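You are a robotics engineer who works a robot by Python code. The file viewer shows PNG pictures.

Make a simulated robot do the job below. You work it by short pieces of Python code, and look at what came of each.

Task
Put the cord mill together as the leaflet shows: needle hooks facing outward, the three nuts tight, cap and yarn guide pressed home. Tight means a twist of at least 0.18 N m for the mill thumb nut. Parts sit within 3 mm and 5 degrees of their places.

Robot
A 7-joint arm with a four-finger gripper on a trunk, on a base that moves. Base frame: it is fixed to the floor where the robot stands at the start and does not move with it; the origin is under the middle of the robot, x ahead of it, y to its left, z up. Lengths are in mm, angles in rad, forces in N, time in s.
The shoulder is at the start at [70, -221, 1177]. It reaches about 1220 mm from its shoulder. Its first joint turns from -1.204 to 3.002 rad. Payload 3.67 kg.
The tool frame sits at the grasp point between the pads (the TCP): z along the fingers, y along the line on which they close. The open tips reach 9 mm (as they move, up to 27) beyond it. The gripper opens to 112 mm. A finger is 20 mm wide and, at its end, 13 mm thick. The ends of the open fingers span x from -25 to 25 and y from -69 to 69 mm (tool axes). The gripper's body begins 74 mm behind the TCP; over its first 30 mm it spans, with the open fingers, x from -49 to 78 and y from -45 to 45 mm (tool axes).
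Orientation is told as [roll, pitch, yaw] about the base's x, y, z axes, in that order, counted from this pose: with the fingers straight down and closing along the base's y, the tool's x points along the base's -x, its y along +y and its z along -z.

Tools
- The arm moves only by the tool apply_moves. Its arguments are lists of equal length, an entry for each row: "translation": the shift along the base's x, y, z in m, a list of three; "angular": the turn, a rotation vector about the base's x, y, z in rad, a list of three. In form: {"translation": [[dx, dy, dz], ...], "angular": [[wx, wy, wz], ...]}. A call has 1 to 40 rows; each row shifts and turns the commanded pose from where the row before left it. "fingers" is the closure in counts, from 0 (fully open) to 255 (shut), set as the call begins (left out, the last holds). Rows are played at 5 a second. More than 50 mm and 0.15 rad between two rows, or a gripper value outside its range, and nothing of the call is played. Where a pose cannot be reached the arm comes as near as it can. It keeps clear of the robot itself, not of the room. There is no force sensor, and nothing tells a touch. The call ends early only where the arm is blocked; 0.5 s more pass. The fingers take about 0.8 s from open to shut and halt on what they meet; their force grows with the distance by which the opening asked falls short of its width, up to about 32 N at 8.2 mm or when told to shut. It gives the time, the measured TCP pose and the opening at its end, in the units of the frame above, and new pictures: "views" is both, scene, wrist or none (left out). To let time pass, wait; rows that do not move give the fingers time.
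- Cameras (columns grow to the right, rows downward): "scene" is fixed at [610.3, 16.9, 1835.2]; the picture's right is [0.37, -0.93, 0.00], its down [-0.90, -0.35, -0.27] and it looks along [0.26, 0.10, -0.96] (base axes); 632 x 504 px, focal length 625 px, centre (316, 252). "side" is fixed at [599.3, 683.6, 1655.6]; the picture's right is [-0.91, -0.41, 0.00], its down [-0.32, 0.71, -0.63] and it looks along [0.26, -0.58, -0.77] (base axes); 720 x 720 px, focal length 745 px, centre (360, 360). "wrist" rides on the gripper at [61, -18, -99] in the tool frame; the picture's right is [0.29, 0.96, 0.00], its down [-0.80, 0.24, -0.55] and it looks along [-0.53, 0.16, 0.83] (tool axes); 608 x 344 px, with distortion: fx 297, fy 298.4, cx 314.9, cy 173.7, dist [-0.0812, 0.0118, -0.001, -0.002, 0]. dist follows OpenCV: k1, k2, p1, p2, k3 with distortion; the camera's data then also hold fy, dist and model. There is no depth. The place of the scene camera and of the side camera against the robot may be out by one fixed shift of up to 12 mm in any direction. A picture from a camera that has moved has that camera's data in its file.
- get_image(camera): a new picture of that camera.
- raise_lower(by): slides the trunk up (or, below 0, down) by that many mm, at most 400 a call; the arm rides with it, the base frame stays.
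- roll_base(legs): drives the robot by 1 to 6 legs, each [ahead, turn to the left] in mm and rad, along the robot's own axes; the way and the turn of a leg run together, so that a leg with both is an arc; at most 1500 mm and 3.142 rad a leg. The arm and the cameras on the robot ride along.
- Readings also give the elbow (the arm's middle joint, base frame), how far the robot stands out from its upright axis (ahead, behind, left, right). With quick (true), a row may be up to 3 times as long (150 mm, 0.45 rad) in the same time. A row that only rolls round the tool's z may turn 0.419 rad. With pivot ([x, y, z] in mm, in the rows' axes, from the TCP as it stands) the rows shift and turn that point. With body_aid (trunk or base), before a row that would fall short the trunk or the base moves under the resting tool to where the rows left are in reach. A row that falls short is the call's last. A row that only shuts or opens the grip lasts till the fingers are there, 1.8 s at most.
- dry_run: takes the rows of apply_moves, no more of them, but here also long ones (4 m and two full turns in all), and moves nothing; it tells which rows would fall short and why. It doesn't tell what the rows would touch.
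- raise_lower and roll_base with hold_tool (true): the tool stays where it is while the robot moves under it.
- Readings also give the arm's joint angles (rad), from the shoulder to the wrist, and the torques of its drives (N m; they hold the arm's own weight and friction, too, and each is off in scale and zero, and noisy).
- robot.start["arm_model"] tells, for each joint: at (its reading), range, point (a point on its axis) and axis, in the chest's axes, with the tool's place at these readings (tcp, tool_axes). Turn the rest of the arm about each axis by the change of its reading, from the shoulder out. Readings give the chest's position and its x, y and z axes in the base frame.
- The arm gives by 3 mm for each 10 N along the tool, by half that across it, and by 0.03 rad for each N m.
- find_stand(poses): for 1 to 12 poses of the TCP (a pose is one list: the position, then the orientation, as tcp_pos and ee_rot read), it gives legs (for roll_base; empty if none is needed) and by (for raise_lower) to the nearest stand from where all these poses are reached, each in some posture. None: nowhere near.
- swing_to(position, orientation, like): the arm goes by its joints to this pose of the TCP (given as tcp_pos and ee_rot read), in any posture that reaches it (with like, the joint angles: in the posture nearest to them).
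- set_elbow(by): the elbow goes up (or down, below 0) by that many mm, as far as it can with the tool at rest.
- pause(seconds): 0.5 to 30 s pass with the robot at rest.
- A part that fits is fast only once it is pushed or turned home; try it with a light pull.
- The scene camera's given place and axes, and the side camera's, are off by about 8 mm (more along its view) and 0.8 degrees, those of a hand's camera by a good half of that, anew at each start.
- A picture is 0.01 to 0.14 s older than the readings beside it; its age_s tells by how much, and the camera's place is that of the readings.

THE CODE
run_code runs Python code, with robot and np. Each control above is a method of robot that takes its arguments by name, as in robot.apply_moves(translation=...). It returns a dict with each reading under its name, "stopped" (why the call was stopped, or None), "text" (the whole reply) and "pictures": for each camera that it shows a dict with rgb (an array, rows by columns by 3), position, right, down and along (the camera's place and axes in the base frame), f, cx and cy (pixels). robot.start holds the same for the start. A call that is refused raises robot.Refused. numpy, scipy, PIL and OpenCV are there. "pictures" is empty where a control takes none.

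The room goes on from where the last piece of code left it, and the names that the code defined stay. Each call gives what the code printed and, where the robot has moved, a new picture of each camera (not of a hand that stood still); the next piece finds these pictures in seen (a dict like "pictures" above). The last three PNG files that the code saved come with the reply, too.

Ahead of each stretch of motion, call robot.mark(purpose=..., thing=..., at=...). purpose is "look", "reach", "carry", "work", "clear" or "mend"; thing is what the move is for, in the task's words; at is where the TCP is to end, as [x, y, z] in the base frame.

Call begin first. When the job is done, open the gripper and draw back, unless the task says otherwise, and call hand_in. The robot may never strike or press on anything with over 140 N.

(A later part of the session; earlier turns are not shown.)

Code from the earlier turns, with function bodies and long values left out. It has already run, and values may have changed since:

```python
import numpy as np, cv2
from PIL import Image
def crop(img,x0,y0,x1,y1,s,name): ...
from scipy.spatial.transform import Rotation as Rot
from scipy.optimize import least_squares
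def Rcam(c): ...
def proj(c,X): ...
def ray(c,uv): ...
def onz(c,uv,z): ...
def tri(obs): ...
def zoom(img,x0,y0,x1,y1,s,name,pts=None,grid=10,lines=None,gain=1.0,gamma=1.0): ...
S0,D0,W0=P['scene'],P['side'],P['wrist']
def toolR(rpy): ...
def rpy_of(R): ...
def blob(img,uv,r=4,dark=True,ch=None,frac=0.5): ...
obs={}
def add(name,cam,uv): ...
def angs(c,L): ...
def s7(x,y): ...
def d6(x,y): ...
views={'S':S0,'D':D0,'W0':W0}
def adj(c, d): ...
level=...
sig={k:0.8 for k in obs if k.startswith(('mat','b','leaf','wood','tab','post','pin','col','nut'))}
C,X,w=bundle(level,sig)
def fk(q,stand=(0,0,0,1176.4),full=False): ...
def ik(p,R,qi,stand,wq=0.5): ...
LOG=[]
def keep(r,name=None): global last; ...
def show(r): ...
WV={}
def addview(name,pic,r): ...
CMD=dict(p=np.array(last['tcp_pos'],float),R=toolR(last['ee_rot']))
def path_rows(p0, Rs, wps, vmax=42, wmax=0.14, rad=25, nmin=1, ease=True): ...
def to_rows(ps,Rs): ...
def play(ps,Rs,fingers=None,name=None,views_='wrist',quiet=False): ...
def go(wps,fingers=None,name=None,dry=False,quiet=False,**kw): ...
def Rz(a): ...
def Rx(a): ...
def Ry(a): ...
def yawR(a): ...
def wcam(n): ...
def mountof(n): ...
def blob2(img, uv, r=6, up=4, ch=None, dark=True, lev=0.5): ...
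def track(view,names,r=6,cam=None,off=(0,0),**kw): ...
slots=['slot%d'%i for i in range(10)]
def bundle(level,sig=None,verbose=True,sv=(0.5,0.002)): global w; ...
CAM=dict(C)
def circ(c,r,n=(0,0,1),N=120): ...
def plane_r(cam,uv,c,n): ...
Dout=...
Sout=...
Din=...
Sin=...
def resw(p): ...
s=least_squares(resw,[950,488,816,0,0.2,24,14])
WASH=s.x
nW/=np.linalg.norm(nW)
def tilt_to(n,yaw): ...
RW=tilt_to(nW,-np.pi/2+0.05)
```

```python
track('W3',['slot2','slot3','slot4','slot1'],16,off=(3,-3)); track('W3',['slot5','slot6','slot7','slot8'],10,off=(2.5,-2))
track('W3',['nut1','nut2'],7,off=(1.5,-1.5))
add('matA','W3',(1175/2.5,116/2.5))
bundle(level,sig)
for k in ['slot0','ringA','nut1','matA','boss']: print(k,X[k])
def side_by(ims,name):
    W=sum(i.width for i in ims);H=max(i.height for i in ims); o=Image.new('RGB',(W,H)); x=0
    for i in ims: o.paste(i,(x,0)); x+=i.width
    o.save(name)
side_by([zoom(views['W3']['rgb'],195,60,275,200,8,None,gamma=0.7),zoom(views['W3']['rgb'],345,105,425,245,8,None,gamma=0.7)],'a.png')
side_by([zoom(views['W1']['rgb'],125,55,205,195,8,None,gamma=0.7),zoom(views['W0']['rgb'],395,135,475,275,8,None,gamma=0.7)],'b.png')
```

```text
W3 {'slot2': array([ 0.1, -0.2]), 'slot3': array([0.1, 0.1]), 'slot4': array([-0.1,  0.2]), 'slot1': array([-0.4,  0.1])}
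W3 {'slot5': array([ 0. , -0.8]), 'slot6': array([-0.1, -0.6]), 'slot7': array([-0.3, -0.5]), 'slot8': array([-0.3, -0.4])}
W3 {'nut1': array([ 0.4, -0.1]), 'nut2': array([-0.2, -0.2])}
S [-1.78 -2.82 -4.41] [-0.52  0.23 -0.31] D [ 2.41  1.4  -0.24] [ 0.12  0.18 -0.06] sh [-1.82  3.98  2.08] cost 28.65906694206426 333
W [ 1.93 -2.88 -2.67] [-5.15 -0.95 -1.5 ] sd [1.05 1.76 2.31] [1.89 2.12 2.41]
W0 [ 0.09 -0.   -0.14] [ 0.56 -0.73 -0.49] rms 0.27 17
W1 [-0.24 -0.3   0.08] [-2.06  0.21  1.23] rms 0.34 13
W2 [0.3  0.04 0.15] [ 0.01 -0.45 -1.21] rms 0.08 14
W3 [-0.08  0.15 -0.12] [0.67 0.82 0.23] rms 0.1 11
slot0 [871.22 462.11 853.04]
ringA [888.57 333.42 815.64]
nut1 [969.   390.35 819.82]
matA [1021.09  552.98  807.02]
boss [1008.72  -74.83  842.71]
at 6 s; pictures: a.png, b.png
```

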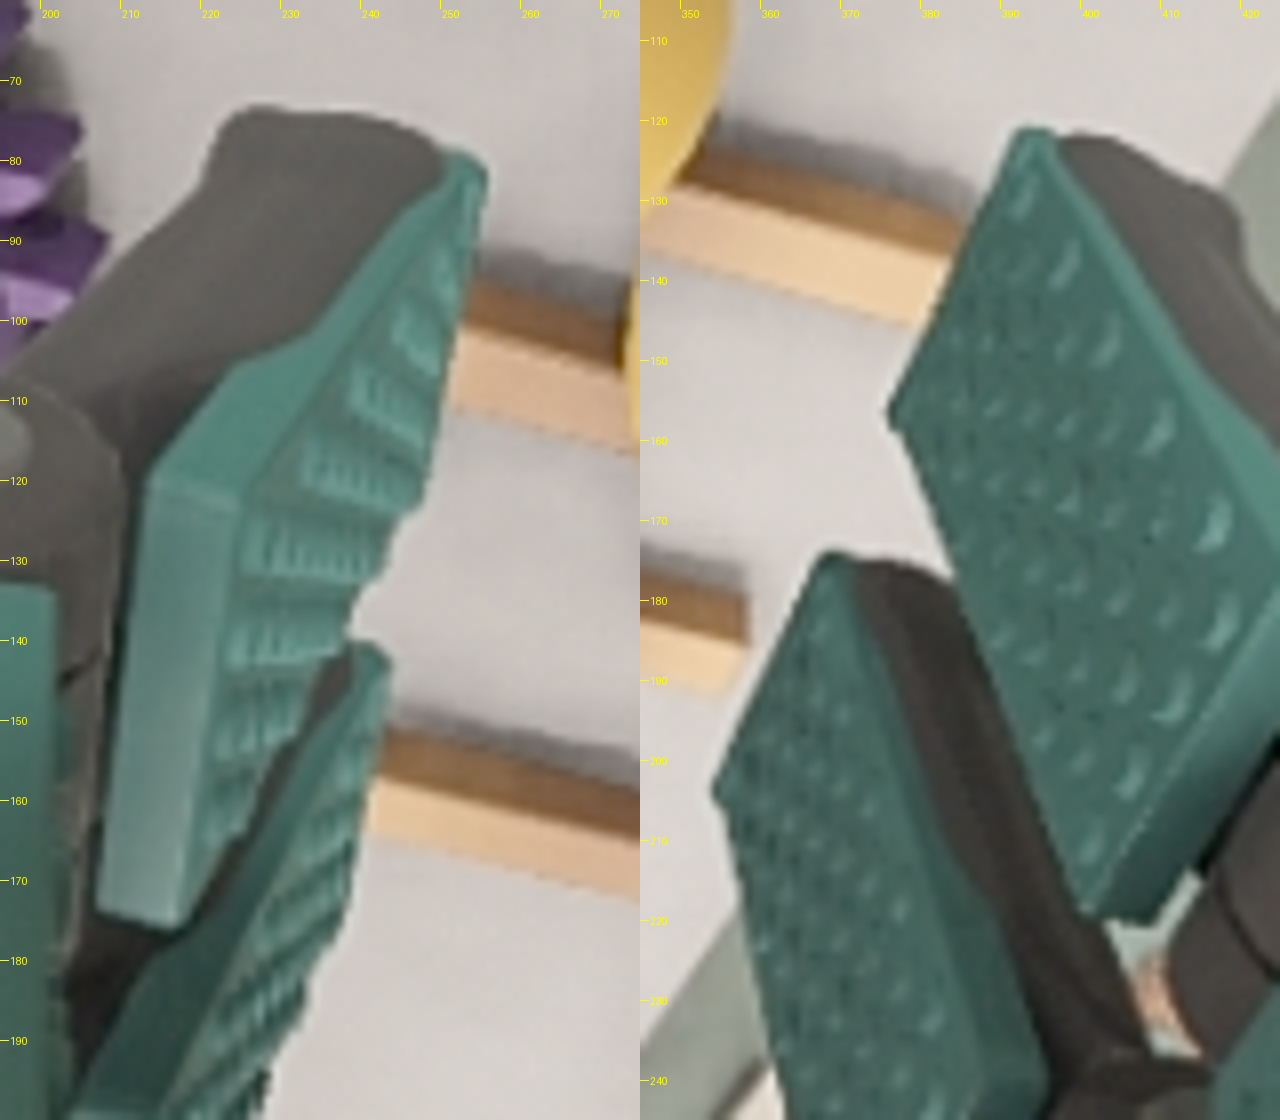

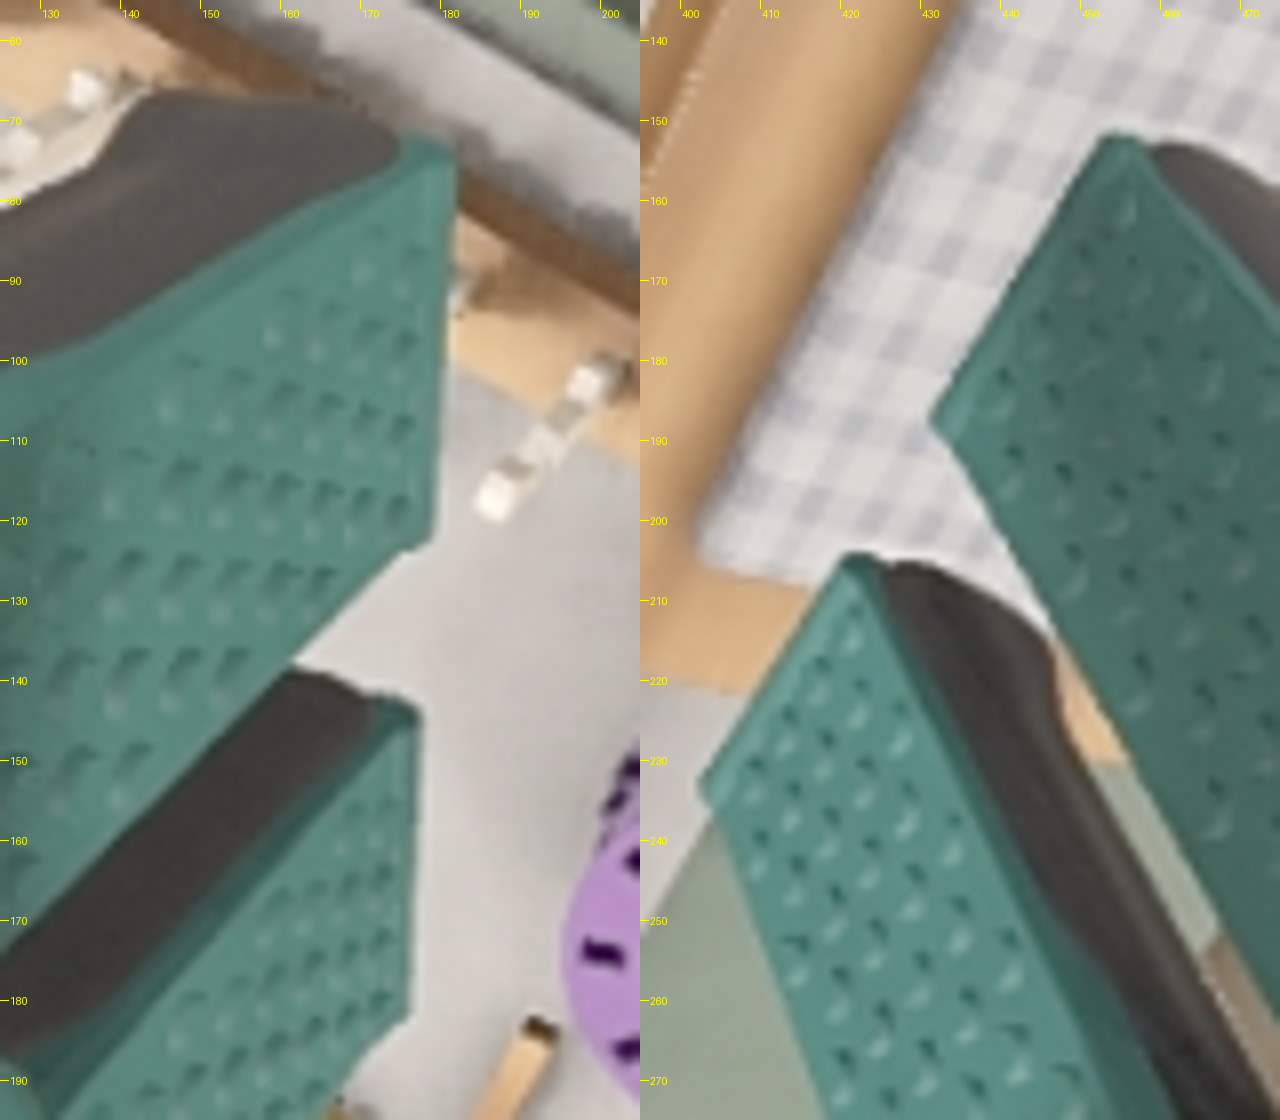

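```python
FC={61.9:[(256.0,80.6),(247.6,123.3),(244,141.9),(238.4,174.6),(392.5,120.5),(375.8,156.9),(367.9,173.8),(353.8,204.4)],
112.2:[(182.1,73.5),(179,122.6),(177.9,143.1),(176.3,182),(453.5,151.3),(430.9,187.3),(421.3,203.8),(402,233.5)]}
ms=[mountof(n) for n in WV]; pm=np.mean([m[0] for m in ms],0); Rm=Rot.from_matrix([m[1] for m in ms]).mean().as_matrix()
print([m[0] for m in ms],pm)
NOM=dict(W0); NOM['position']=pm; NOM['right'],NOM['down'],NOM['along']=Rm
def resf(p):
    c=adj(NOM,p[:6]); xo,xi,dy=p[6:9]; r=[]
    for (wd,L),z in zip(FC.items(),p[9:]):
        Pp=[(x,s*(wd/2+dy),z) for s in(-1,1) for x in(xo,xi,-xi,-xo)]
        r.append(((proj(c,Pp)-np.array(L))/0.4).ravel())
    r.append([(p[10]-9)/0.5,(xo-25)/1.0,dy/0.5]); r.append((p[:6]-w)/np.array([3,3,4,.005,.005,.005]))
    return np.concatenate(r)
s=least_squares(resf,np.r_[w,25,5,0,24,9]); sd=np.sqrt(np.diag(np.linalg.inv(s.jac.T@s.jac)))
print(s.x[:3],s.x[3:6]*1000,s.x[6:],'rms',np.std(s.fun[:32])*0.4); print(sd[:3],sd[3:6]*1000,sd[6:]); print(adj(NOM,s.x[:6])['position'],adj(NOM,w)['position']); print(s.fun[:32].reshape(-1,2).T*.4)
```

```text
[array([  60.22,  -19.44, -100.24]), array([  60.66,  -18.2 , -101.02]), array([  60.68,  -18.11, -101.71]), array([  61.62,  -17.22, -100.51])] [  60.79  -18.24 -100.87]
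[ 2.01 -4.09 -2.31] [-6.29  0.92 -1.74] [25.05  4.94  0.39 24.37  8.98] rms 0.36736175401452975
[0.52 0.56 0.63] [3.65 3.47 1.12] [0.12 0.07 0.18 0.55 0.5 ]
[  65.86  -17.66 -100.53] [  65.06  -17.51 -101.5 ]
[[-0.    0.17  0.22 -0.53  0.16 -0.28 -0.02 -0.05  0.01  0.1   0.07 -0.1  -0.01  0.09 -0.34  0.46]
 [-0.2  -0.32 -0.21  1.24 -0.1   0.41 -0.17 -0.78  0.22 -0.18  0.39 -0.61 -0.2   0.52  0.13 -0.18]]
at 6 s; pictures: none, as the robot has not moved
```

```python
import inspect
from scipy.ndimage import map_coordinates, gaussian_filter1d
WPRI=s.x[:6].copy(); WCOV=np.linalg.inv(s.jac.T@s.jac)[:6,:6]+np.diag([.3**2]*3+[.001**2]*3); WL=np.linalg.cholesky(np.linalg.inv(WCOV)).T
def bundle(level,sig=None,verbose=True,sv=(0.5,0.002)):
    global w,HC
    names=[k for k in obs if len(obs[k])>=2]
    X0=np.array([X[k] if k in X else tri([(CAM[c] if c in CAM else wcam(c),uv) for c,uv in obs[k].items()])[0] for k in names])
    idx={k:i for i,k in enumerate(names)}
    per={n:([idx[k] for k in names if n in obs[k]],np.array([obs[k][n] for k in names if n in obs[k]]),np.array([(sig or {}).get(k,0.25) for k in names if n in obs[k]])) for n in views}
    per={n:v for n,v in per.items() if len(v[0])}
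    wn=[n for n in per if n not in('S','D')]; nw=len(wn)
    def unpack(p): return p[:6],p[6:12],p[12:18],p[18:21],p[21:21+6*nw].reshape(-1,6),p[21+6*nw:].reshape(-1,3)
    def cams(p):
        a,b,w,sh,dv,X=unpack(p); C={}
        for n,d in(('S',a),('D',b)): C[n]=adj(views[n],d); C[n]['position']=C[n]['position']+sh
        for n,d in zip(wn,dv): C[n]=adj(views[n],w+d)
        return C
    def res(p):
        a,b,w,sh,dv,X=unpack(p); C=cams(p); r=[a/np.array([4,4,7,.008,.008,.008]),b/np.array([4,4,7,.008,.008,.008]),WL@(w-WPRI),sh/5,(dv/np.array([sv[0]]*3+[sv[1]]*3)).ravel()]
        for n,(ii,uv,s) in per.items():
            e=((proj(C[n],X[ii])-uv)/s[:,None]).ravel(); r.append(np.sign(e)*np.sqrt(8*(np.sqrt(1+e*e/4)-1)))
        for g,s in level:
            z=X[[idx[k] for k in g if k in idx],2]; r.append((z-z.mean())/s)
        return np.concatenate(r)
    sol=least_squares(res,np.r_[np.zeros(12),w,np.zeros(3),np.zeros(6*nw),X0.ravel()],x_scale='jac',max_nfev=25)
    a,b,w,sh,dv,XX=unpack(sol.x); CAM.update(cams(sol.x)); X.update(dict(zip(names,XX))); HC=adj(NOM,w)
    sd=np.sqrt(np.diag(np.linalg.inv(sol.jac.T@sol.jac)))
    if verbose:
        print('cost',sol.cost,len(sol.fun),'W',w[:3],w[3:]*1000,'sd',sd[12:15],sd[15:18]*1000,HC['position'])
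        for n,d in zip(wn,dv):
            ii,uv,s=per[n]; print(n,d[:3],d[3:]*1000,'rms',np.sqrt(((proj(CAM[n],XX[ii])-uv)**2).mean()).round(2),len(ii))
bundle(level,sig)
def getcam(n): return CAM[n] if n in CAM else wcam(n)
def hand(n):
    c=getcam(n); R=Rcam(c).T@Rcam(HC); return c['position']-R@HC['position'],R
def edges(img,uv,srch=3.0,feat=None,sign=0,minG=3):
    # uv: polyline (N,2); returns subpixel edge points along the normals
    t=np.gradient(uv,axis=0); t/=np.linalg.norm(t,axis=1)[:,None]+1e-9; nr=np.c_[t[:,1],-t[:,0]]
    ss=np.arange(-srch-1,srch+1.01,0.1); pts=uv[:,None,:]+ss[None,:,None]*nr[:,None,:]
    F=img.astype(float) if feat is None else feat(img.astype(float))[...,None]
    prof=np.stack([map_coordinates(F[...,k],[pts[...,1]-.5,pts[...,0]-.5],order=1,mode='nearest') for k in range(F.shape[2])],-1)
    g=gaussian_filter1d(prof,5,axis=1,order=1)*10
    G=np.linalg.norm(g,axis=2) if sign==0 else sign*g[...,0]
    G[:,:10]=0;G[:,-10:]=0; k=G.argmax(1); ok=(k>10)&(k<len(ss)-11)&(G.max(1)>minG)
    ok&=(uv[:,0]>2)&(uv[:,1]>2)&(uv[:,0]<img.shape[1]-2)&(uv[:,1]<img.shape[0]-2)
    return pts[np.arange(len(k)),k],ok
def rays(c,uv): 
    uv=np.atleast_2d(uv); x=(uv[:,0]-c['cx'])/c['f']; y=(uv[:,1]-c['cy'])/c.get('fy',c['f'])
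    if 'dist' in c:
        k1,k2,p1,p2,k3=c['dist']; x0,y0=x.copy(),y.copy()
        for i in range(20):
            r2=x*x+y*y; d=1+k1*r2+k2*r2*r2+k3*r2**3
            x,y=(x0-2*p1*x*y-p2*(r2+2*x*x))/d,(y0-p1*(r2+2*y*y)-2*p2*x*y)/d
    d=np.c_[x,y,np.ones_like(x)]@Rcam(c); return d/np.linalg.norm(d,axis=1)[:,None]
def onplane(c,uv,p0,n=(0,0,1)):
    d=rays(c,uv); n=np.array(n,float); return c['position']+d*(((np.array(p0)-c['position'])@n)/(d@n))[:,None]
c3=getcam('W3'); img=views['W3']['rgb']
# top face: outer edge on far side, inner edge on near side are true top edges
wc=onplane(c3,[(315,105.5)],WASH[:3]-[0,0,2.5],nW)[0]
E={}
for nm,rr in(('o',26),('i',15.2)):
    uv=proj(c3,circ(wc,rr,nW)); pts,ok=edges(img,uv,2.5,feat=lambda f:f[...,0]-f[...,2]); E[nm]=pts[ok]
zoom(img,260,50,370,160,9,'a.png',pts=np.r_[E['o'],E['i']])
for n in ['W2','W3']: print(n,hand(n)[0],WV[n]['p'])
```

```text
cost 30.039126757641533 333 W [ 1.79 -4.17 -2.12] [-5.66 -1.27 -1.71] sd [0.41 0.47 0.65] [1.65 1.59 1.2 ] [  65.76  -17.87 -100.33]
W0 [ 0.12 -0.01 -0.19] [ 0.76 -0.91 -0.39] rms 0.27 17
W1 [-0.09 -0.23  0.08] [-1.59 -0.58  1.52] rms 0.33 13
W2 [0.28 0.12 0.26] [ 0.31 -0.57 -1.06] rms 0.08 14
W3 [-0.14  0.2  -0.03] [0.81 0.91 0.45] rms 0.1 11
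W2 [ 808.52  479.6  1008.96] [ 808.   479.1 1008.3]
W3 [946.5  502.58 891.63] [945.6 501.9 892. ]
at 6 s; pictures: a.png
```

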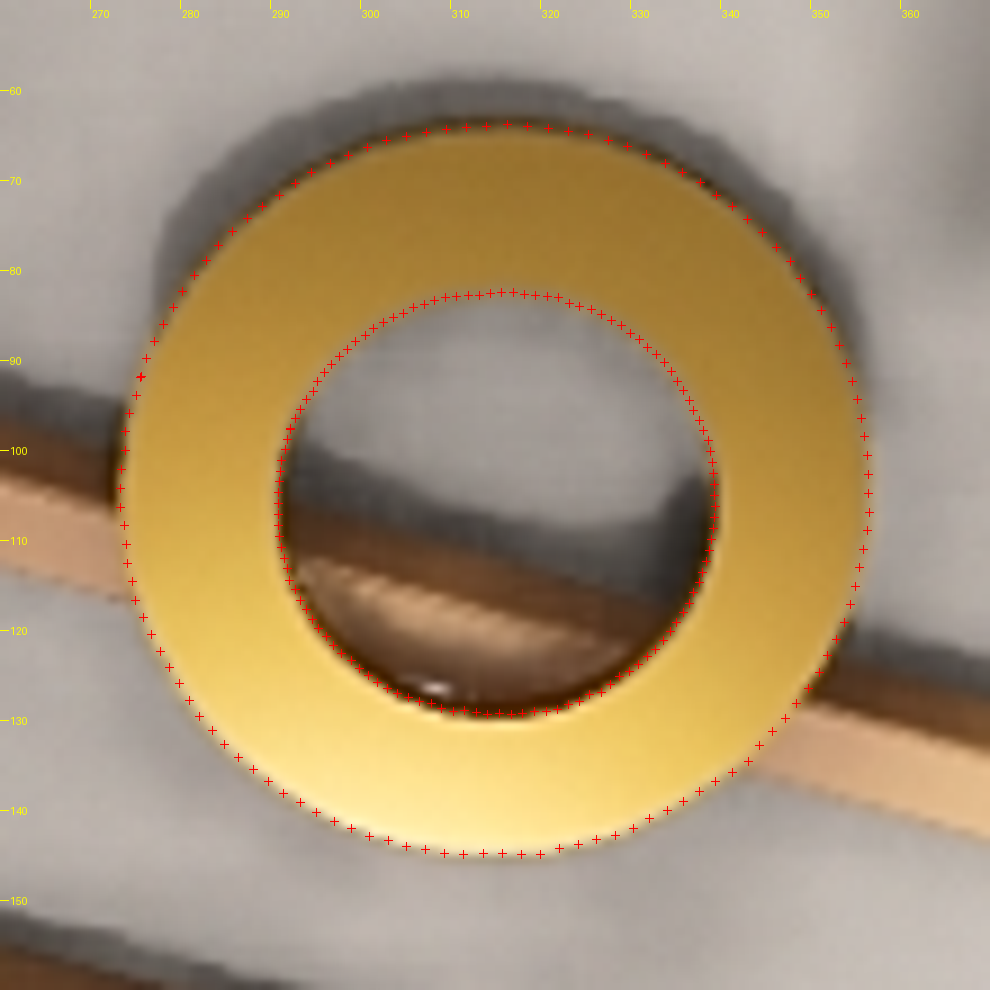

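```python
def resw(p):
    c=p[:3]; n=np.array([p[3],p[4],1]); n/=np.linalg.norm(n); r=[]
    for v,L,k in(('D',Dout,5),('S',Sout,5),('D',Din,6),('S',Sin,6)): r+= [(plane_r(CAM[v],uv,c,n)-p[k])/0.5 for uv in L]
    for L,k,dz in((E['o'][E['o'][:,1]>105],5,0),(E['i'][E['i'][:,1]<105],6,0),(E['o'][E['o'][:,1]<85],5,p[7])):
        cc=c-n*dz; r+=list((np.linalg.norm(onplane(c3,L,cc,n)-cc,axis=1)-p[k])/0.3)
    return r
s=least_squares(resw,np.r_[WASH,3]); print(s.x.round(3).tolist(),np.std(s.fun)); WASH=s.x[:7]; nW=np.array([WASH[3],WASH[4],1]); nW/=np.linalg.norm(nW)
for nm,a,b in [('stickFarL',(683/18+125,92/18+125),(95/14+110,178/14+565)),('stickNearL',(298/18+125,960/18+125),(1122/14+110,600/14+565))]:
    print(nm,tri([(CAM['S'],a),(CAM['D'],b)]))
print({k:X[k].round(1) for k in ('matA','matB','matC','ringA','nut1','slot0')})
for z in (813,814,815): print(z,onplane(c3,[(260+5/9,50+482/9),(260+985/9,50+748/9)],(0,0,z)))
for z in (806,807,808): print(z,onplane(c3,[(260+5/9,50+422/9),(260+985/9,50+693/9)],(0,0,z)))
```

```text
[950.038, 488.973, 815.902, -0.016, 0.234, 26.118, 15.342, -0.074] 0.5129403257351547
stickFarL (array([1005.19,  482.08,  812.93]), [0.5157132625583115, 0.515713262558172])
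stickNearL (array([905.85, 477.34, 812.84]), [0.0745210605657581, 0.07452106056583169])
{'matA': array([1020.9,  553.3,  805.2]), 'matB': array([1041. ,   95. ,  805.3]), 'matC': array([734.2,  80.9, 805.2]), 'ringA': array([888.1, 333.4, 813.9]), 'nut1': array([968.7, 390.4, 818.1]), 'slot0': array([870.7, 462.2, 851.4])}
813 [[917.09 477.23 813.  ]
 [991.65 481.48 813.  ]]
814 [[917.13 477.9  814.  ]
 [991.23 482.12 814.  ]]
815 [[917.17 478.57 815.  ]
 [990.81 482.76 815.  ]]
806 [[915.76 477.49 806.  ]
 [992.23 481.71 806.  ]]
807 [[915.81 478.13 807.  ]
 [991.82 482.32 807.  ]]
808 [[915.85 478.76 808.  ]
 [991.42 482.93 808.  ]]
at 6 s; pictures: none, as the robot has not moved
```

```python
print(np.linalg.norm(X['ringA']-X['ringB']),np.linalg.norm(X['slot0']-X['slot5']),np.linalg.norm(X['slot2']-X['slot7']),np.linalg.norm(X['postF']-X['postN']))
OFF=np.array([-0.8,-0.8,-1.4])
RW=tilt_to(nW,-np.pi/2+0.05)
r=go([(WASH[:3]+nW*31-OFF,RW)],name='W4',vmax=25)
zoom(views['W4']['rgb'],0,0,608,344,2.5,'a.png',pts=proj(wcam('W4'),np.array(list(X.values()))),grid=50,lines=[proj(wcam('W4'),circ(WASH[:3],WASH[5],nW))])
print(hand('W4')[0]-CMD['p'])
```

```text
160.28837259183547 74.1439265946856 74.08651402622493 160.7158187357731
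t 7.6 tcp [948.5, 495.8, 847.2] rot [0.0, -0.225, -1.519] w 61.9 stopped None
  q [1.772, -0.11, 0.937, 1.1, 2.035, 1.333, -0.225] tau [53.84, 1.77, 14.07, -9.78, 0.04, 0.11, 0.47] chest [242.6, 44.1, 1178.1]
  err [-1.84 -1.03 -0.28] [4.9 4.8 1.3] mrad w 61.9
[-0.8  -1.96 -1.9 ]
at 8 s; pictures: scene, wrist, side, a.png
```

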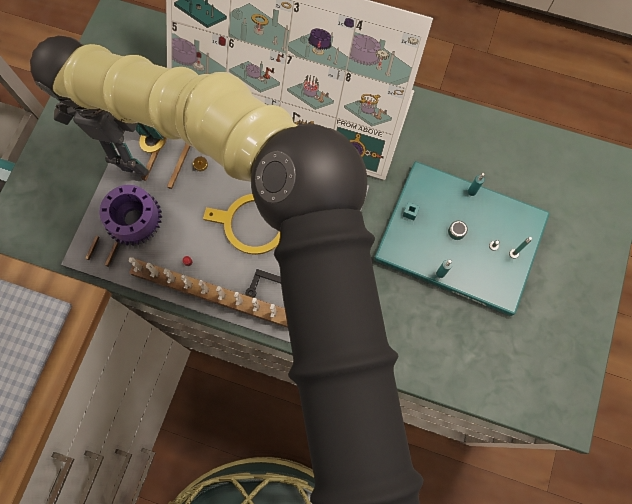

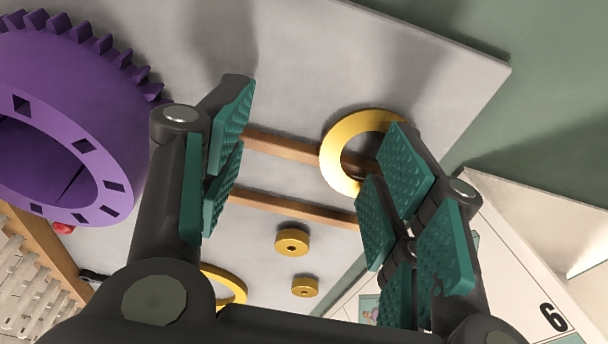

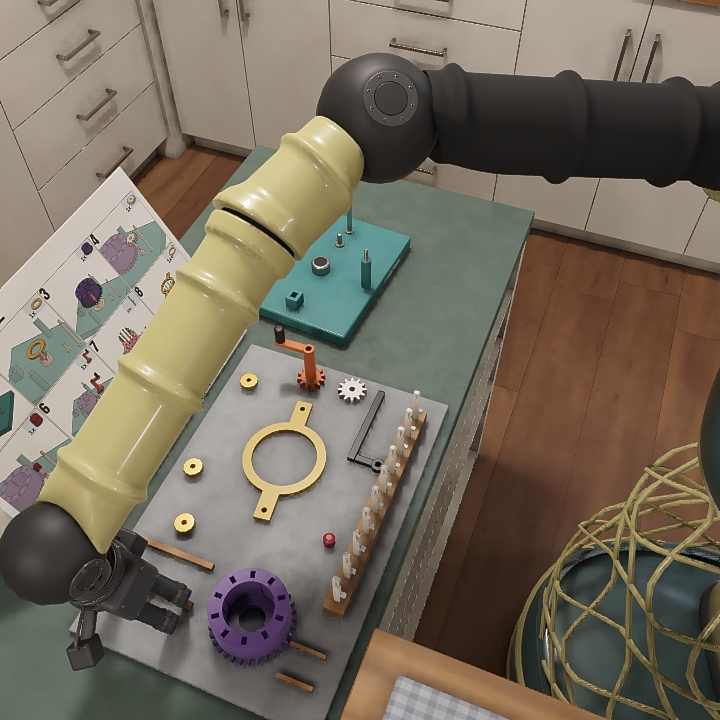

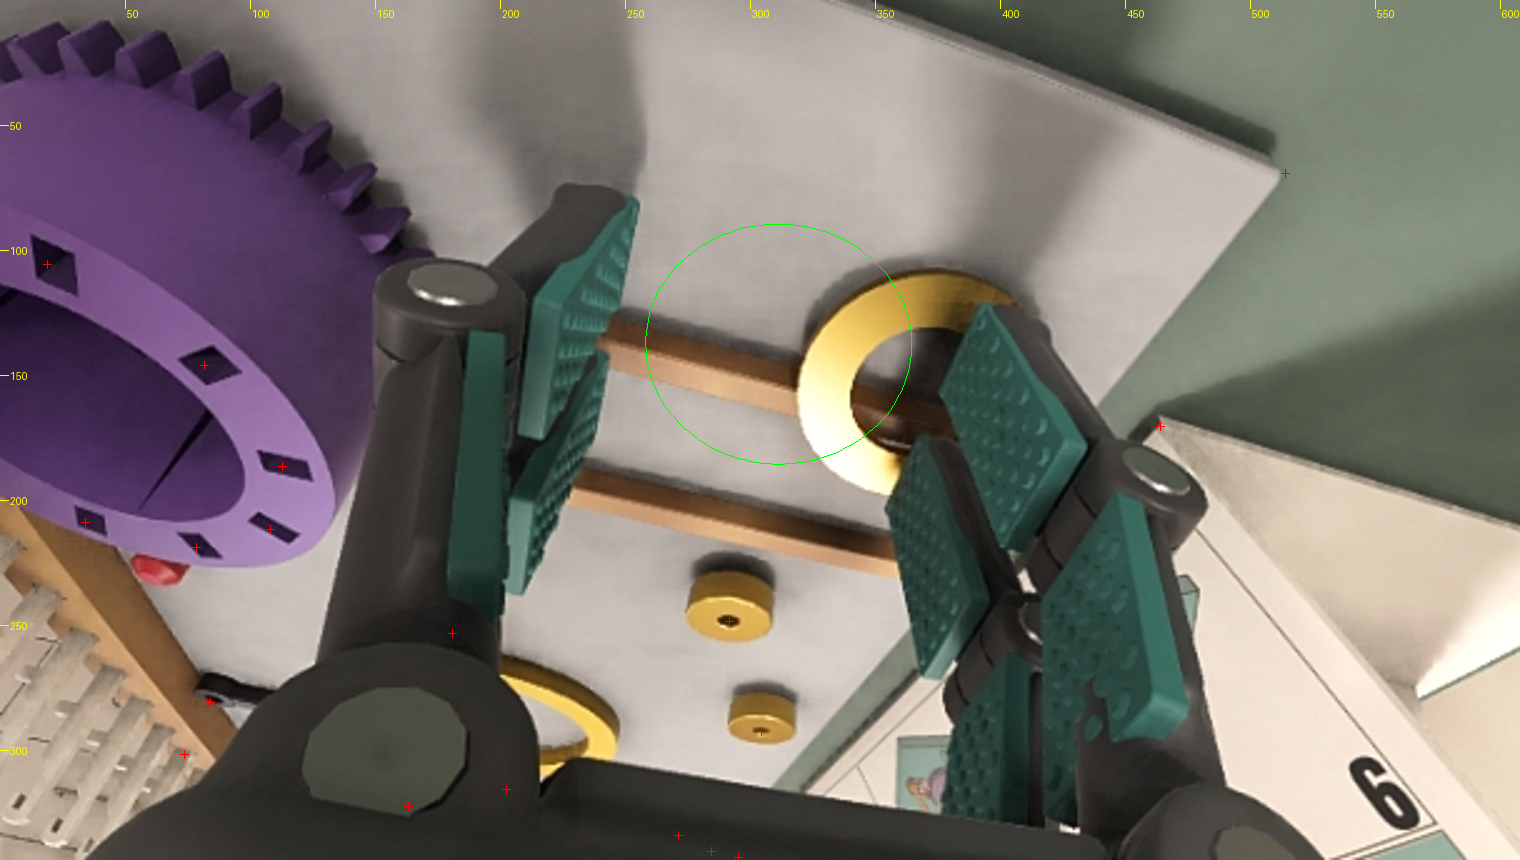

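```python
r=robot.get_image(camera='wrist'); im2=r['pictures']['wrist']['rgb']
track('W4',['slot1','slot2','slot0'],18); track('W4',['slot9','slot8','slot7'],14); track('W4',['nut1'],8); 
add('matA','W4',(1283/2.5,174/2.5))
bundle(level,sig)
c4=getcam('W4'); img=views['W4']['rgb']
wc=onplane(c4,[(373,156)],WASH[:3],nW)[0]; print(wc)
side_by([zoom(img,305,95,425,215,6,None,lines=[proj(c4,circ(wc,26,nW)),proj(c4,circ(wc,15.3,nW))]),zoom(im2,305,95,425,215,6,None)],'a.png')
zoom(seen['scene']['rgb'],110,100,190,190,10,'b.png')
print({k:X[k].round(1) for k in ('matA','matB','matC','ringA','nut1','slot0')},np.linalg.norm(X['ringA']-X['ringB']))
```

```text
W4 {'slot1': array([ 1.9, -0.1]), 'slot2': array([2.7, 0.2]), 'slot0': array([ 1.2, -0.4])}
W4 {'slot9': array([ 1.2, -0.8]), 'slot8': array([ 1.4, -0.7]), 'slot7': array([ 1.9, -0.7])}
W4 {'nut1': array([-0.3, -0.3])}
cost 31.752595176171692 355 W [ 1.87 -4.14 -2.24] [-5.9  -0.66 -1.6 ] sd [0.4  0.47 0.64] [1.48 1.48 1.16] [  65.82  -17.8  -100.44]
W0 [ 0.13 -0.05 -0.22] [ 0.54 -0.95 -0.44] rms 0.27 17
W1 [-0.08 -0.28  0.11] [-1.89 -0.84  1.33] rms 0.33 13
W2 [0.17 0.12 0.4 ] [ 0.18 -0.47 -1.06] rms 0.08 14
W3 [-0.15  0.22  0.27] [0.88 0.57 0.17] rms 0.11 11
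W4 [ 0.09  0.02 -0.51] [0.41 0.76 0.62] rms 0.08 8
[982.12 492.15 815.69]
{'matA': array([1021.1,  553.1,  804.8]), 'matB': array([1041. ,   94.5,  804.9]), 'matC': array([734. ,  80.4, 804.9]), 'ringA': array([888. , 333.1, 813.8]), 'nut1': array([968.6, 390.1, 818. ]), 'slot0': array([870.6, 462. , 851.2])} 160.37092915007338
at 8 s; pictures: a.png, b.png
```

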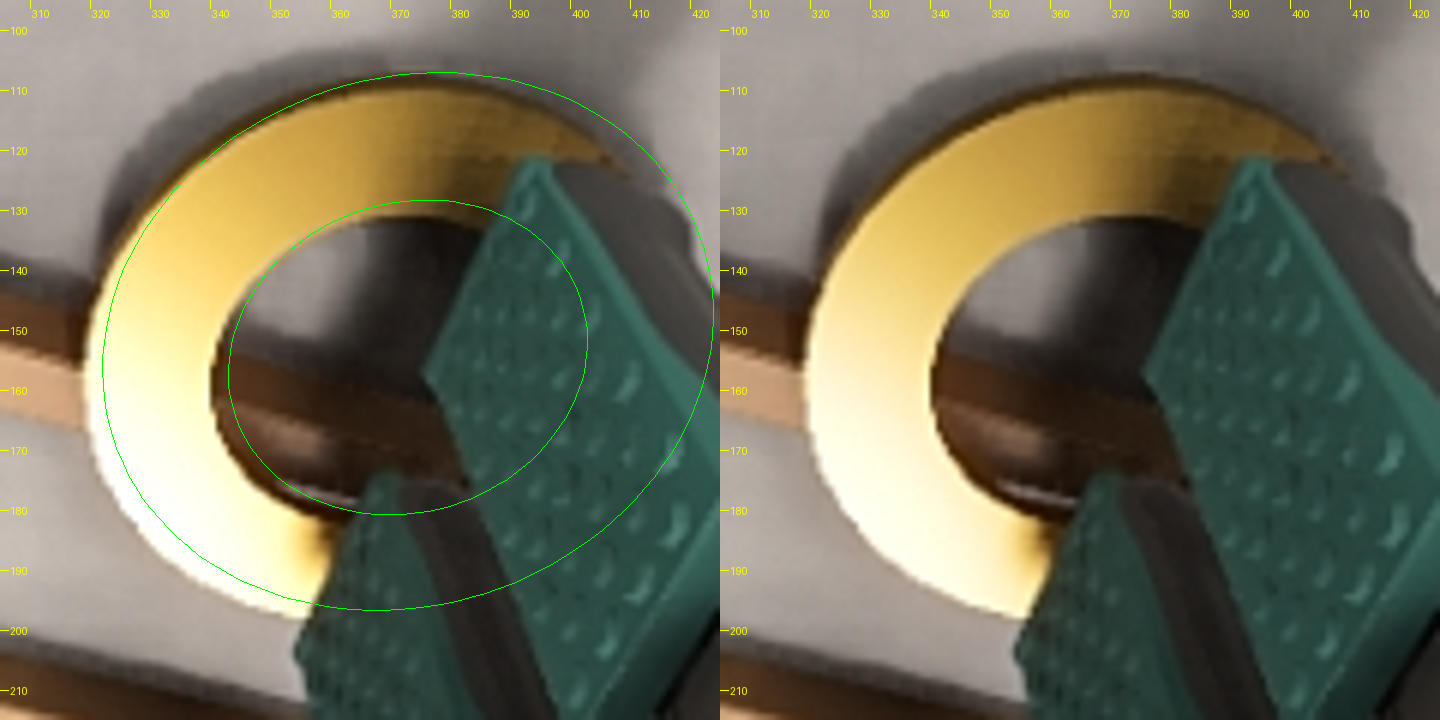

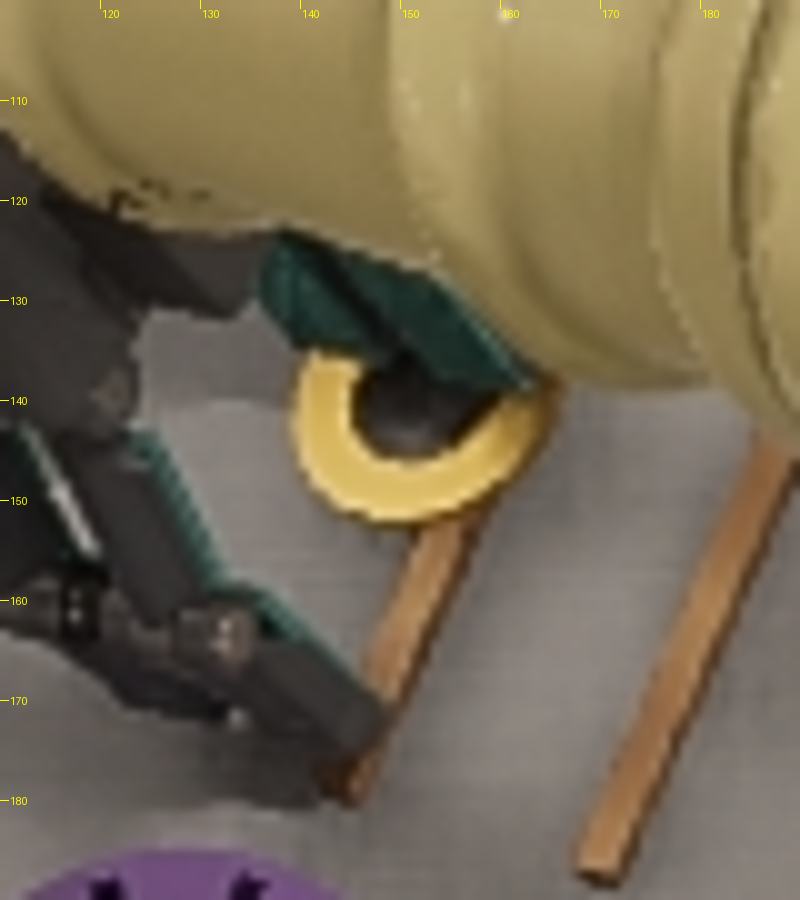

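```python
wc=onplane(c4,[(370,158)],WASH[:3],nW)[0]
E={}
for nm,rr in(('o',26),('i',15.2)):
    uv=proj(c4,circ(wc,rr,nW)); pts,ok=edges(img,uv,2.5); 
    ok&=(pts[:,0]<355)&(pts[:,1]>150) if nm=='o' else (pts[:,0]<372)&(pts[:,1]<150)
    E[nm]=pts[ok]
S2o=[(x/10+110,y/10+100) for x,y in [(302,370),(292,430),(312,485),(360,517),(420,520),(480,495),(525,450)]]
def resw(p):
    c=p[:3]; n=np.array([p[3],p[4],1]); n/=np.linalg.norm(n); r=[(p[3]-WASH[3])/.02,(p[4]-WASH[4])/.02]
    r+=[(plane_r(CAM['S'],uv,c,n)-26.1)/0.7 for uv in S2o]
    for L,rr in((E['o'],26.1),(E['i'],15.3)): r+=list((np.linalg.norm(onplane(c4,L,c,n)-c,axis=1)-rr)/0.3)
    return r
s=least_squares(resw,np.r_[wc,WASH[3:5]]); print(s.x.round(3).tolist(),np.std(s.fun)); wc=s.x[:3]
hp,hR=hand('W4'); print(hp-CMD['p'],hR.T@(wc-hp))
OFF=np.array([-0.8,-1.4,-1.6])
robot.mark(purpose='reach',thing='washer',at=(wc+nW*22).tolist())
r=go([(wc+nW*31-OFF,RW)],name='W5',vmax=25)
zoom(views['W5']['rgb'],200,40,440,240,5,'a.png',grid=10,lines=[proj(wcam('W5'),circ(wc,26,nW))])
print(hand('W5')[0]-CMD['p'])
```

```text
[981.127, 490.451, 816.121, -0.018, 0.238] 0.3378702202843764
[-0.88 -1.66 -1.49] [ 0.52 31.28 30.64]
t 8.6 tcp [979.2, 497.8, 848.3] rot [0.0, -0.225, -1.519] w 61.9 stopped None
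  q [1.744, -0.12, 0.939, 1.002, 2.035, 1.361, -0.295] tau [54.41, 1.5, 12.75, -10.12, 0.05, 0.12, 0.54] chest [242.5, 44.2, 1178.1]
  err [-2.23 -1.11  0.4 ] [4.9 4.8 1.3] mrad w 61.9
[-0.24 -1.29 -0.71]
at 9 s; pictures: scene, wrist, side, a.png
```

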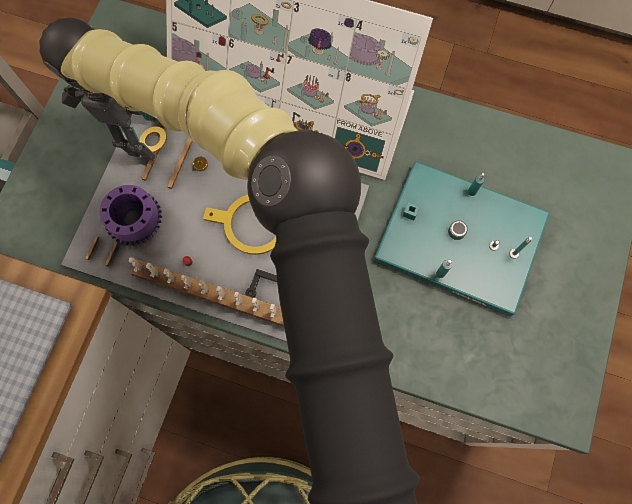

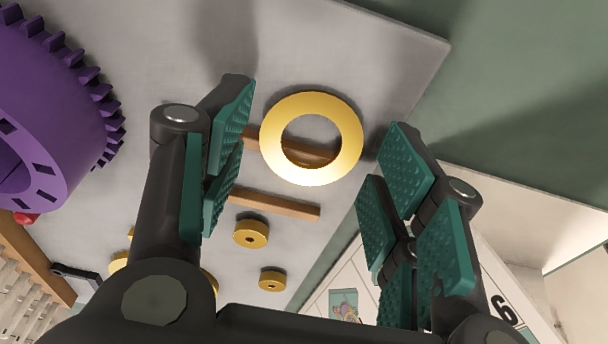

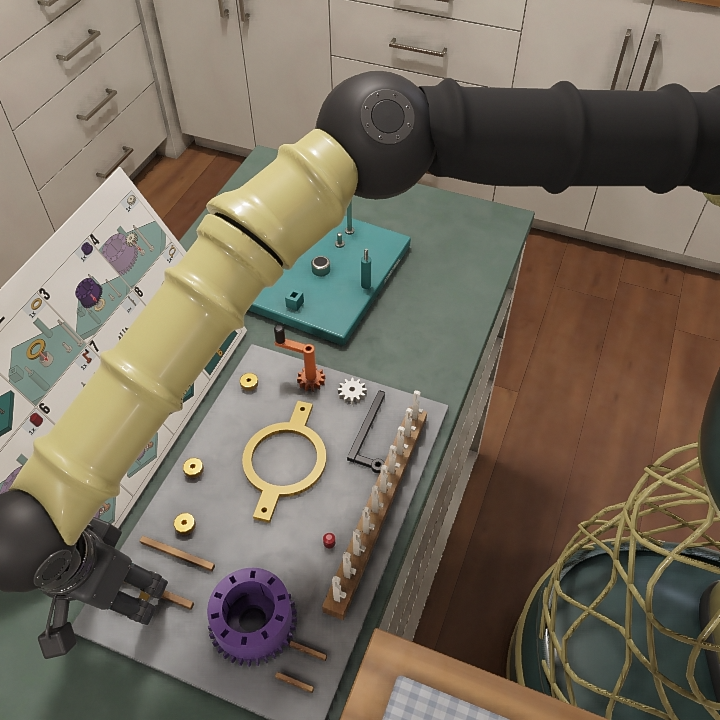

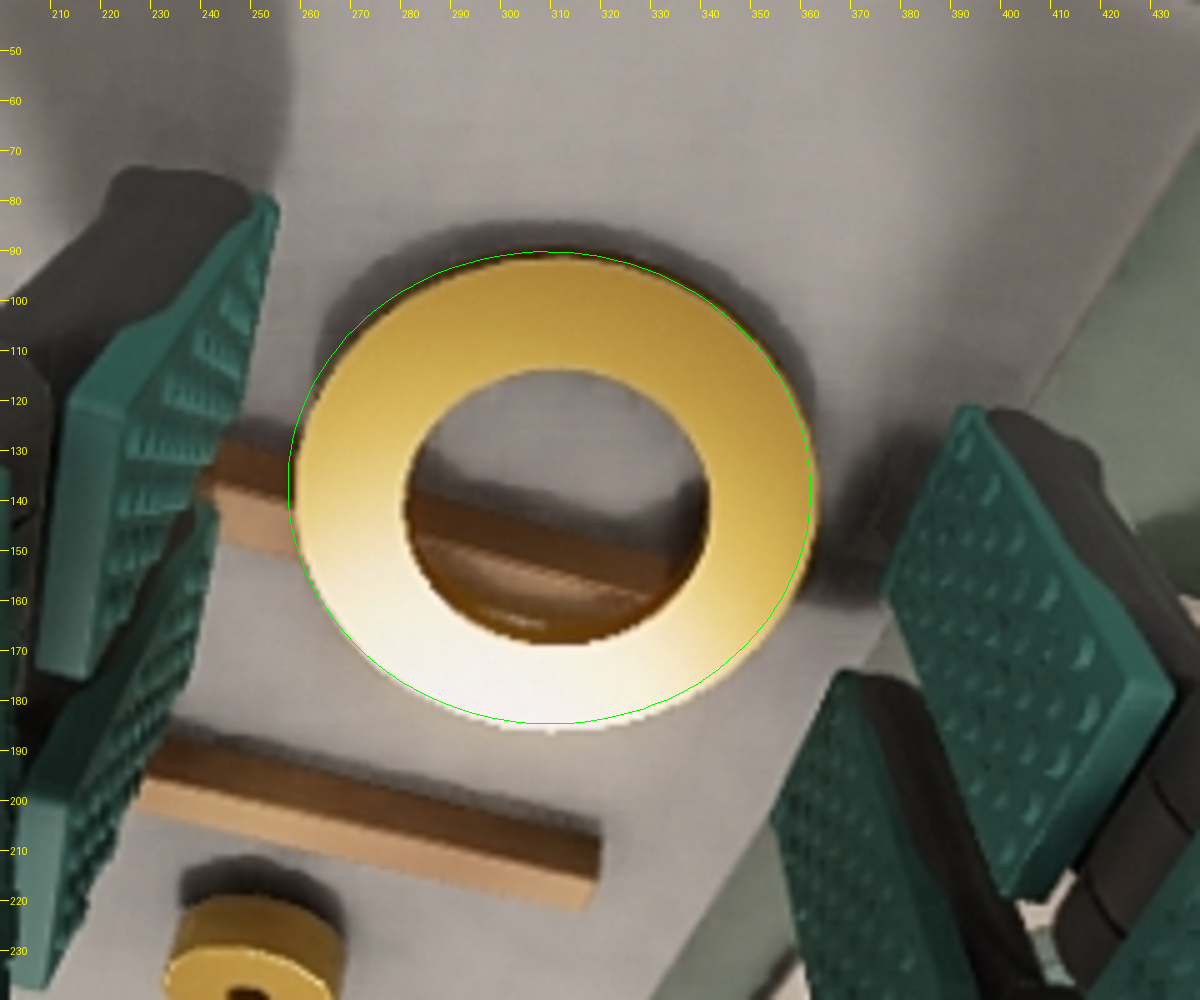

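```python
def fit_ring_tool(img,c0,radii,n0=(0,0,-1),mask=None,srch=2.5,sn=0.03,feat=None,it=2,cam=None):
    cam=cam or HC; c=np.array(c0,float); n=np.array(n0,float); n0=n.copy()
    for _ in range(it):
        Es=[]
        for i,rr in enumerate(radii):
            uv=proj(cam,circ(c,rr,n)); pts,ok=edges(img,uv,srch,feat=feat)
            if mask is not None: ok&=mask(i,pts)
            Es.append(pts[ok])
        def res(p):
            nn=n0+[p[3],p[4],0]; nn/=np.linalg.norm(nn)
            return np.concatenate([(np.linalg.norm(onplane(cam,L,p[:3],nn)-p[:3],axis=1)-rr)/0.25 for L,rr in zip(Es,radii)]+[p[3:]/sn])
        s=least_squares(res,np.r_[c,0,0],loss='soft_l1'); c=s.x[:3]; n=n0+[s.x[3],s.x[4],0]; n/=np.linalg.norm(n)
    return c,n,np.std(s.fun),Es
c,n,e,Es=fit_ring_tool(views['W5']['rgb'],(0,0,31),[26.05,15.25],mask=lambda i,p:(p[:,1]>130) if i==0 else (p[:,1]<140))
print(c,n,e)
d=CMD['R']@np.array([c[0],c[1],c[2]-21.6]); print(d)
r=go([(CMD['p']+d,RW)],vmax=8,quiet=True)
r=go([(CMD['p'],RW)],fingers=152,nmin=2,name='W6')
zoom(views['W6']['rgb'],200,40,440,240,5,'a.png',grid=10)
```

```text
[-0.25  0.33 31.77] [ 0.02  0.   -1.  ] 0.4041370398431682
[ 0.5  -2.54 -9.84]
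  err [-1.93 -2.26  1.04] [5.9 4.9 1.3] mrad w 61.9
t 10.1 tcp [980.0, 496.1, 840.6] rot [0.002, -0.235, -1.518] w 50.3 stopped None
  q [1.752, -0.131, 0.908, 1.0, 2.063, 1.353, -0.302] tau [49.59, 1.01, 11.62, -9.9, 0.05, -0.12, 0.46] chest [242.9, 43.1, 1171.7]
  err [-1.93 -0.26  2.54] [-5.   2.4  2.7] mrad w 50.3
at 10 s; pictures: scene, wrist, side, a.png
```

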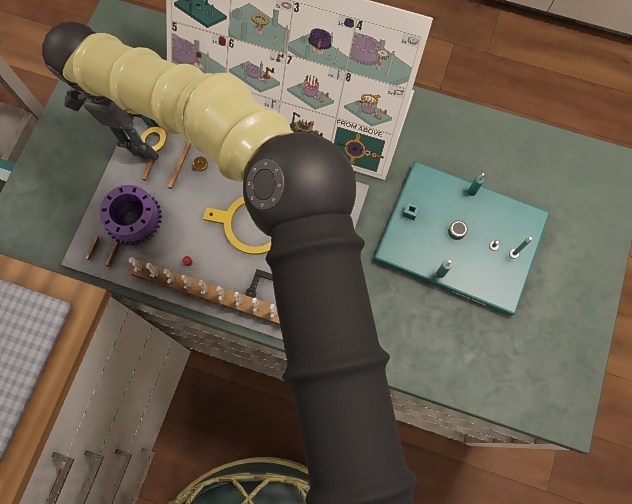

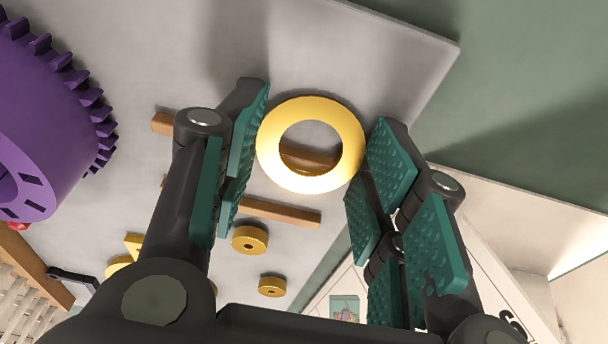

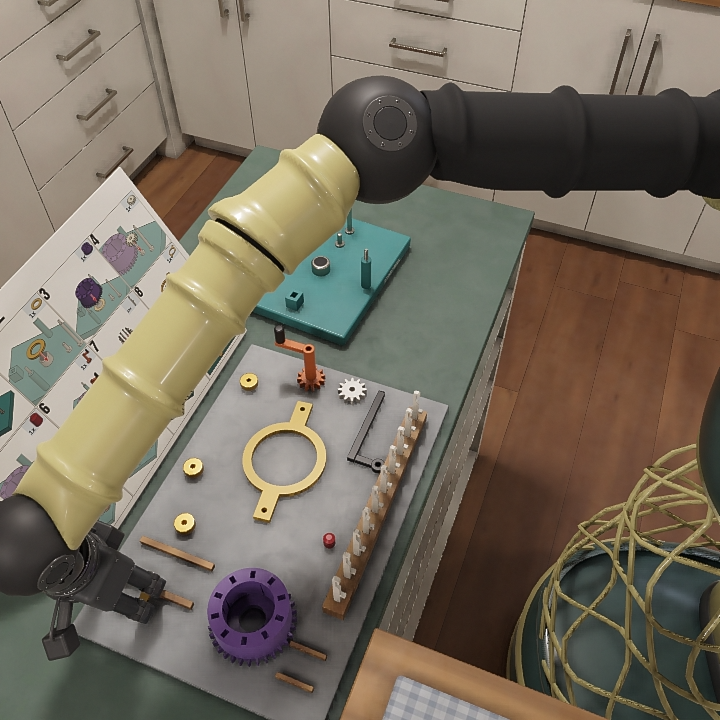

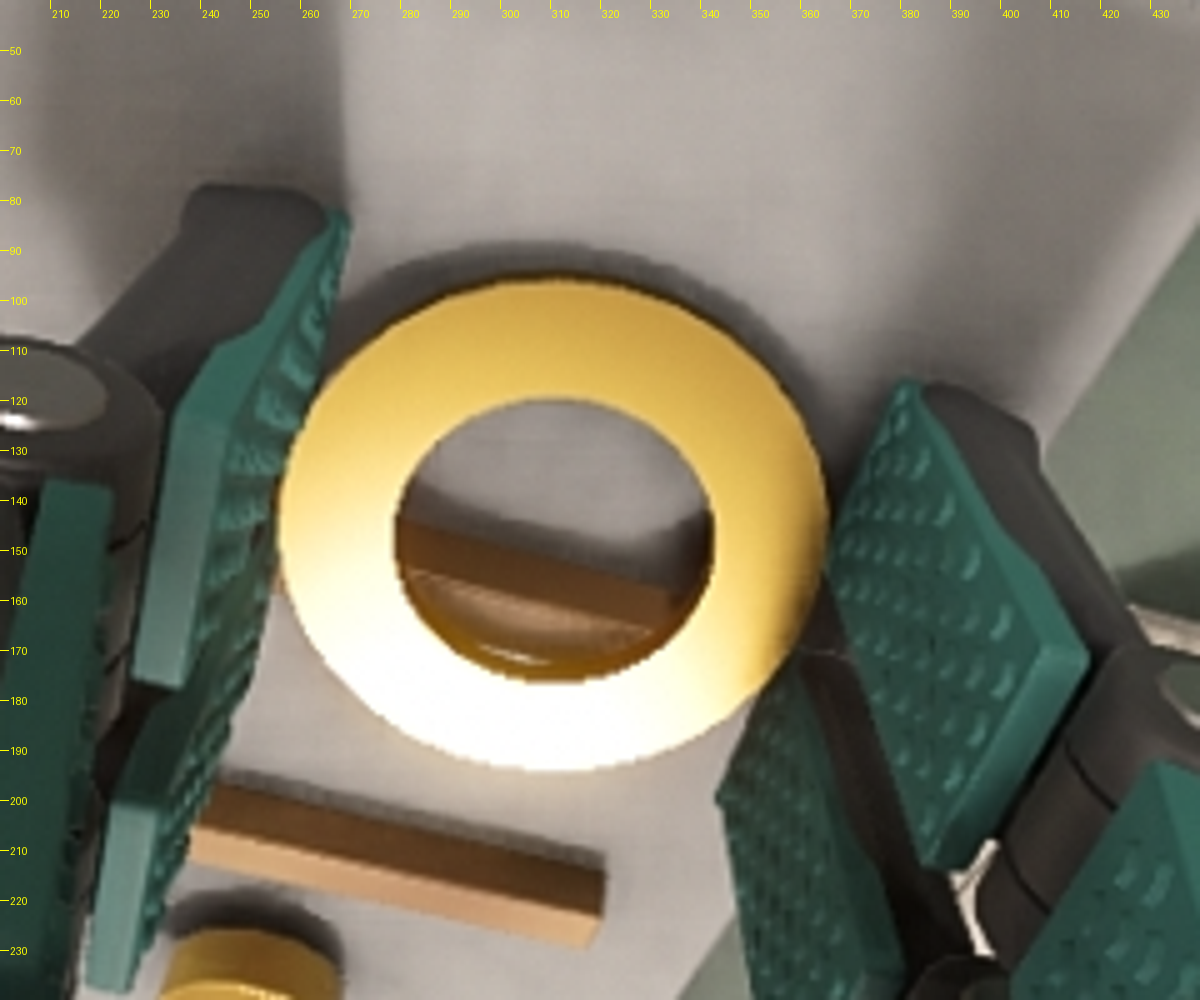

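```python
c,n,e,Es=fit_ring_tool(views['W6']['rgb'],(0,0,25),[26.05,15.25],mask=lambda i,p:((p[:,1]>165)&(p[:,0]<345)) if i==0 else (p[:,1]<146))
print(c,n,e)
track('W5',['nut1'],8);track('W6',['nut1'],8); track('W5',['slot0','slot9'],14); 
print(hand('W6')[0]-CMD['p'],hand('W5')[0],hand('W6')[0])
for nme,d in LOG[-4:]: print(nme,d['time_s'],d['tcp_pos'],d['joint torques'],d['chest position'])
print(onplane(HC,[(270,82.5),(380.5,115.5),(343,199.5),(365.5,152)],(0,0,25.5)))
```

```text
[ 0.39 -0.05 23.41] [ 0.01  0.01 -1.  ] 0.3096284086235234
W5 {'nut1': array([0.6, 1.1])}
W6 {'nut1': array([-1.8,  1. ])}
W5 {'slot0': array([0. , 0.9]), 'slot9': array([0.1, 0.9])}
[-2.27 -1.53  1.47] [981.19 497.61 847.19] [979.66 494.84 839.54]
W4 7.6 [948.5, 495.8, 847.2] [53.84, 1.77, 14.07, -9.78, 0.04, 0.11, 0.47] [242.6, 44.1, 1178.1]
W5 8.6 [979.2, 497.8, 848.3] [54.41, 1.5, 12.75, -10.12, 0.05, 0.12, 0.54] [242.5, 44.2, 1178.1]
None 9.3 [980.0, 494.1, 839.1] [53.35, 1.33, 12.72, -11.19, 0.01, 0.39, 0.56] [243.4, 43.1, 1171.7]
W6 10.1 [980.0, 496.1, 840.6] [49.59, 1.01, 11.62, -9.9, 0.05, -0.12, 0.46] [242.9, 43.1, 1171.7]
[[ 25.45 -25.48  25.5 ]
 [ 25.24  25.52  25.5 ]
 [-24.83  25.29  25.5 ]
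 [  5.74  25.99  25.5 ]]
at 10 s; pictures: none, as the robot has not moved
```

```python
robot.mark(purpose='carry',thing='washer',at=[1009,-75,850])
p=CMD['p'].copy()
r=go([(p+nW*14,RW)],vmax=8,name='W7',quiet=True)
c,n,e,Es=fit_ring_tool(views['W7']['rgb'],(0,0,23.5),[26.05,15.25],mask=lambda i,p:((p[:,1]>165)&(p[:,0]<345)) if i==0 else (p[:,1]<146))
print(c,n,e)
if abs(c[2]-23.4)<1.5 and e<1:
    Rb=yawR(-np.pi/2)
    r=go([(p+nW*110+[-10,-10,0],RW),((965,330,975),Rb),((1000,20,975),Rb),((1010,-74,935),Rb)],name='W8',rad=50)
    zoom(views['W8']['rgb'],0,0,608,344,2.5,'a.png',pts=proj(wcam('W8'),np.array(list(X.values()))),grid=50)
```

```text
err [-1.51 -0.75  1.31] [-5.   2.4  2.7] mrad w 50.3
[ 0.33 -0.03 23.47] [ 0.01  0.01 -1.  ] 0.313763799444368
t 15.6 tcp [1010.5, -73.9, 936.3] rot [-0.001, 0.0, -1.565] w 50.3 stopped None
  q [2.244, 1.009, 0.67, 1.937, 1.801, 1.178, -0.492] tau [34.3, -19.34, 18.44, -5.95, 0.08, -0.08, 0.57] chest [243.7, 42.7, 1171.2]
  err [0.5 0.1 1.3] [-0.   1.   5.8] mrad w 50.3
at 16 s; pictures: scene, wrist, side, a.png
```

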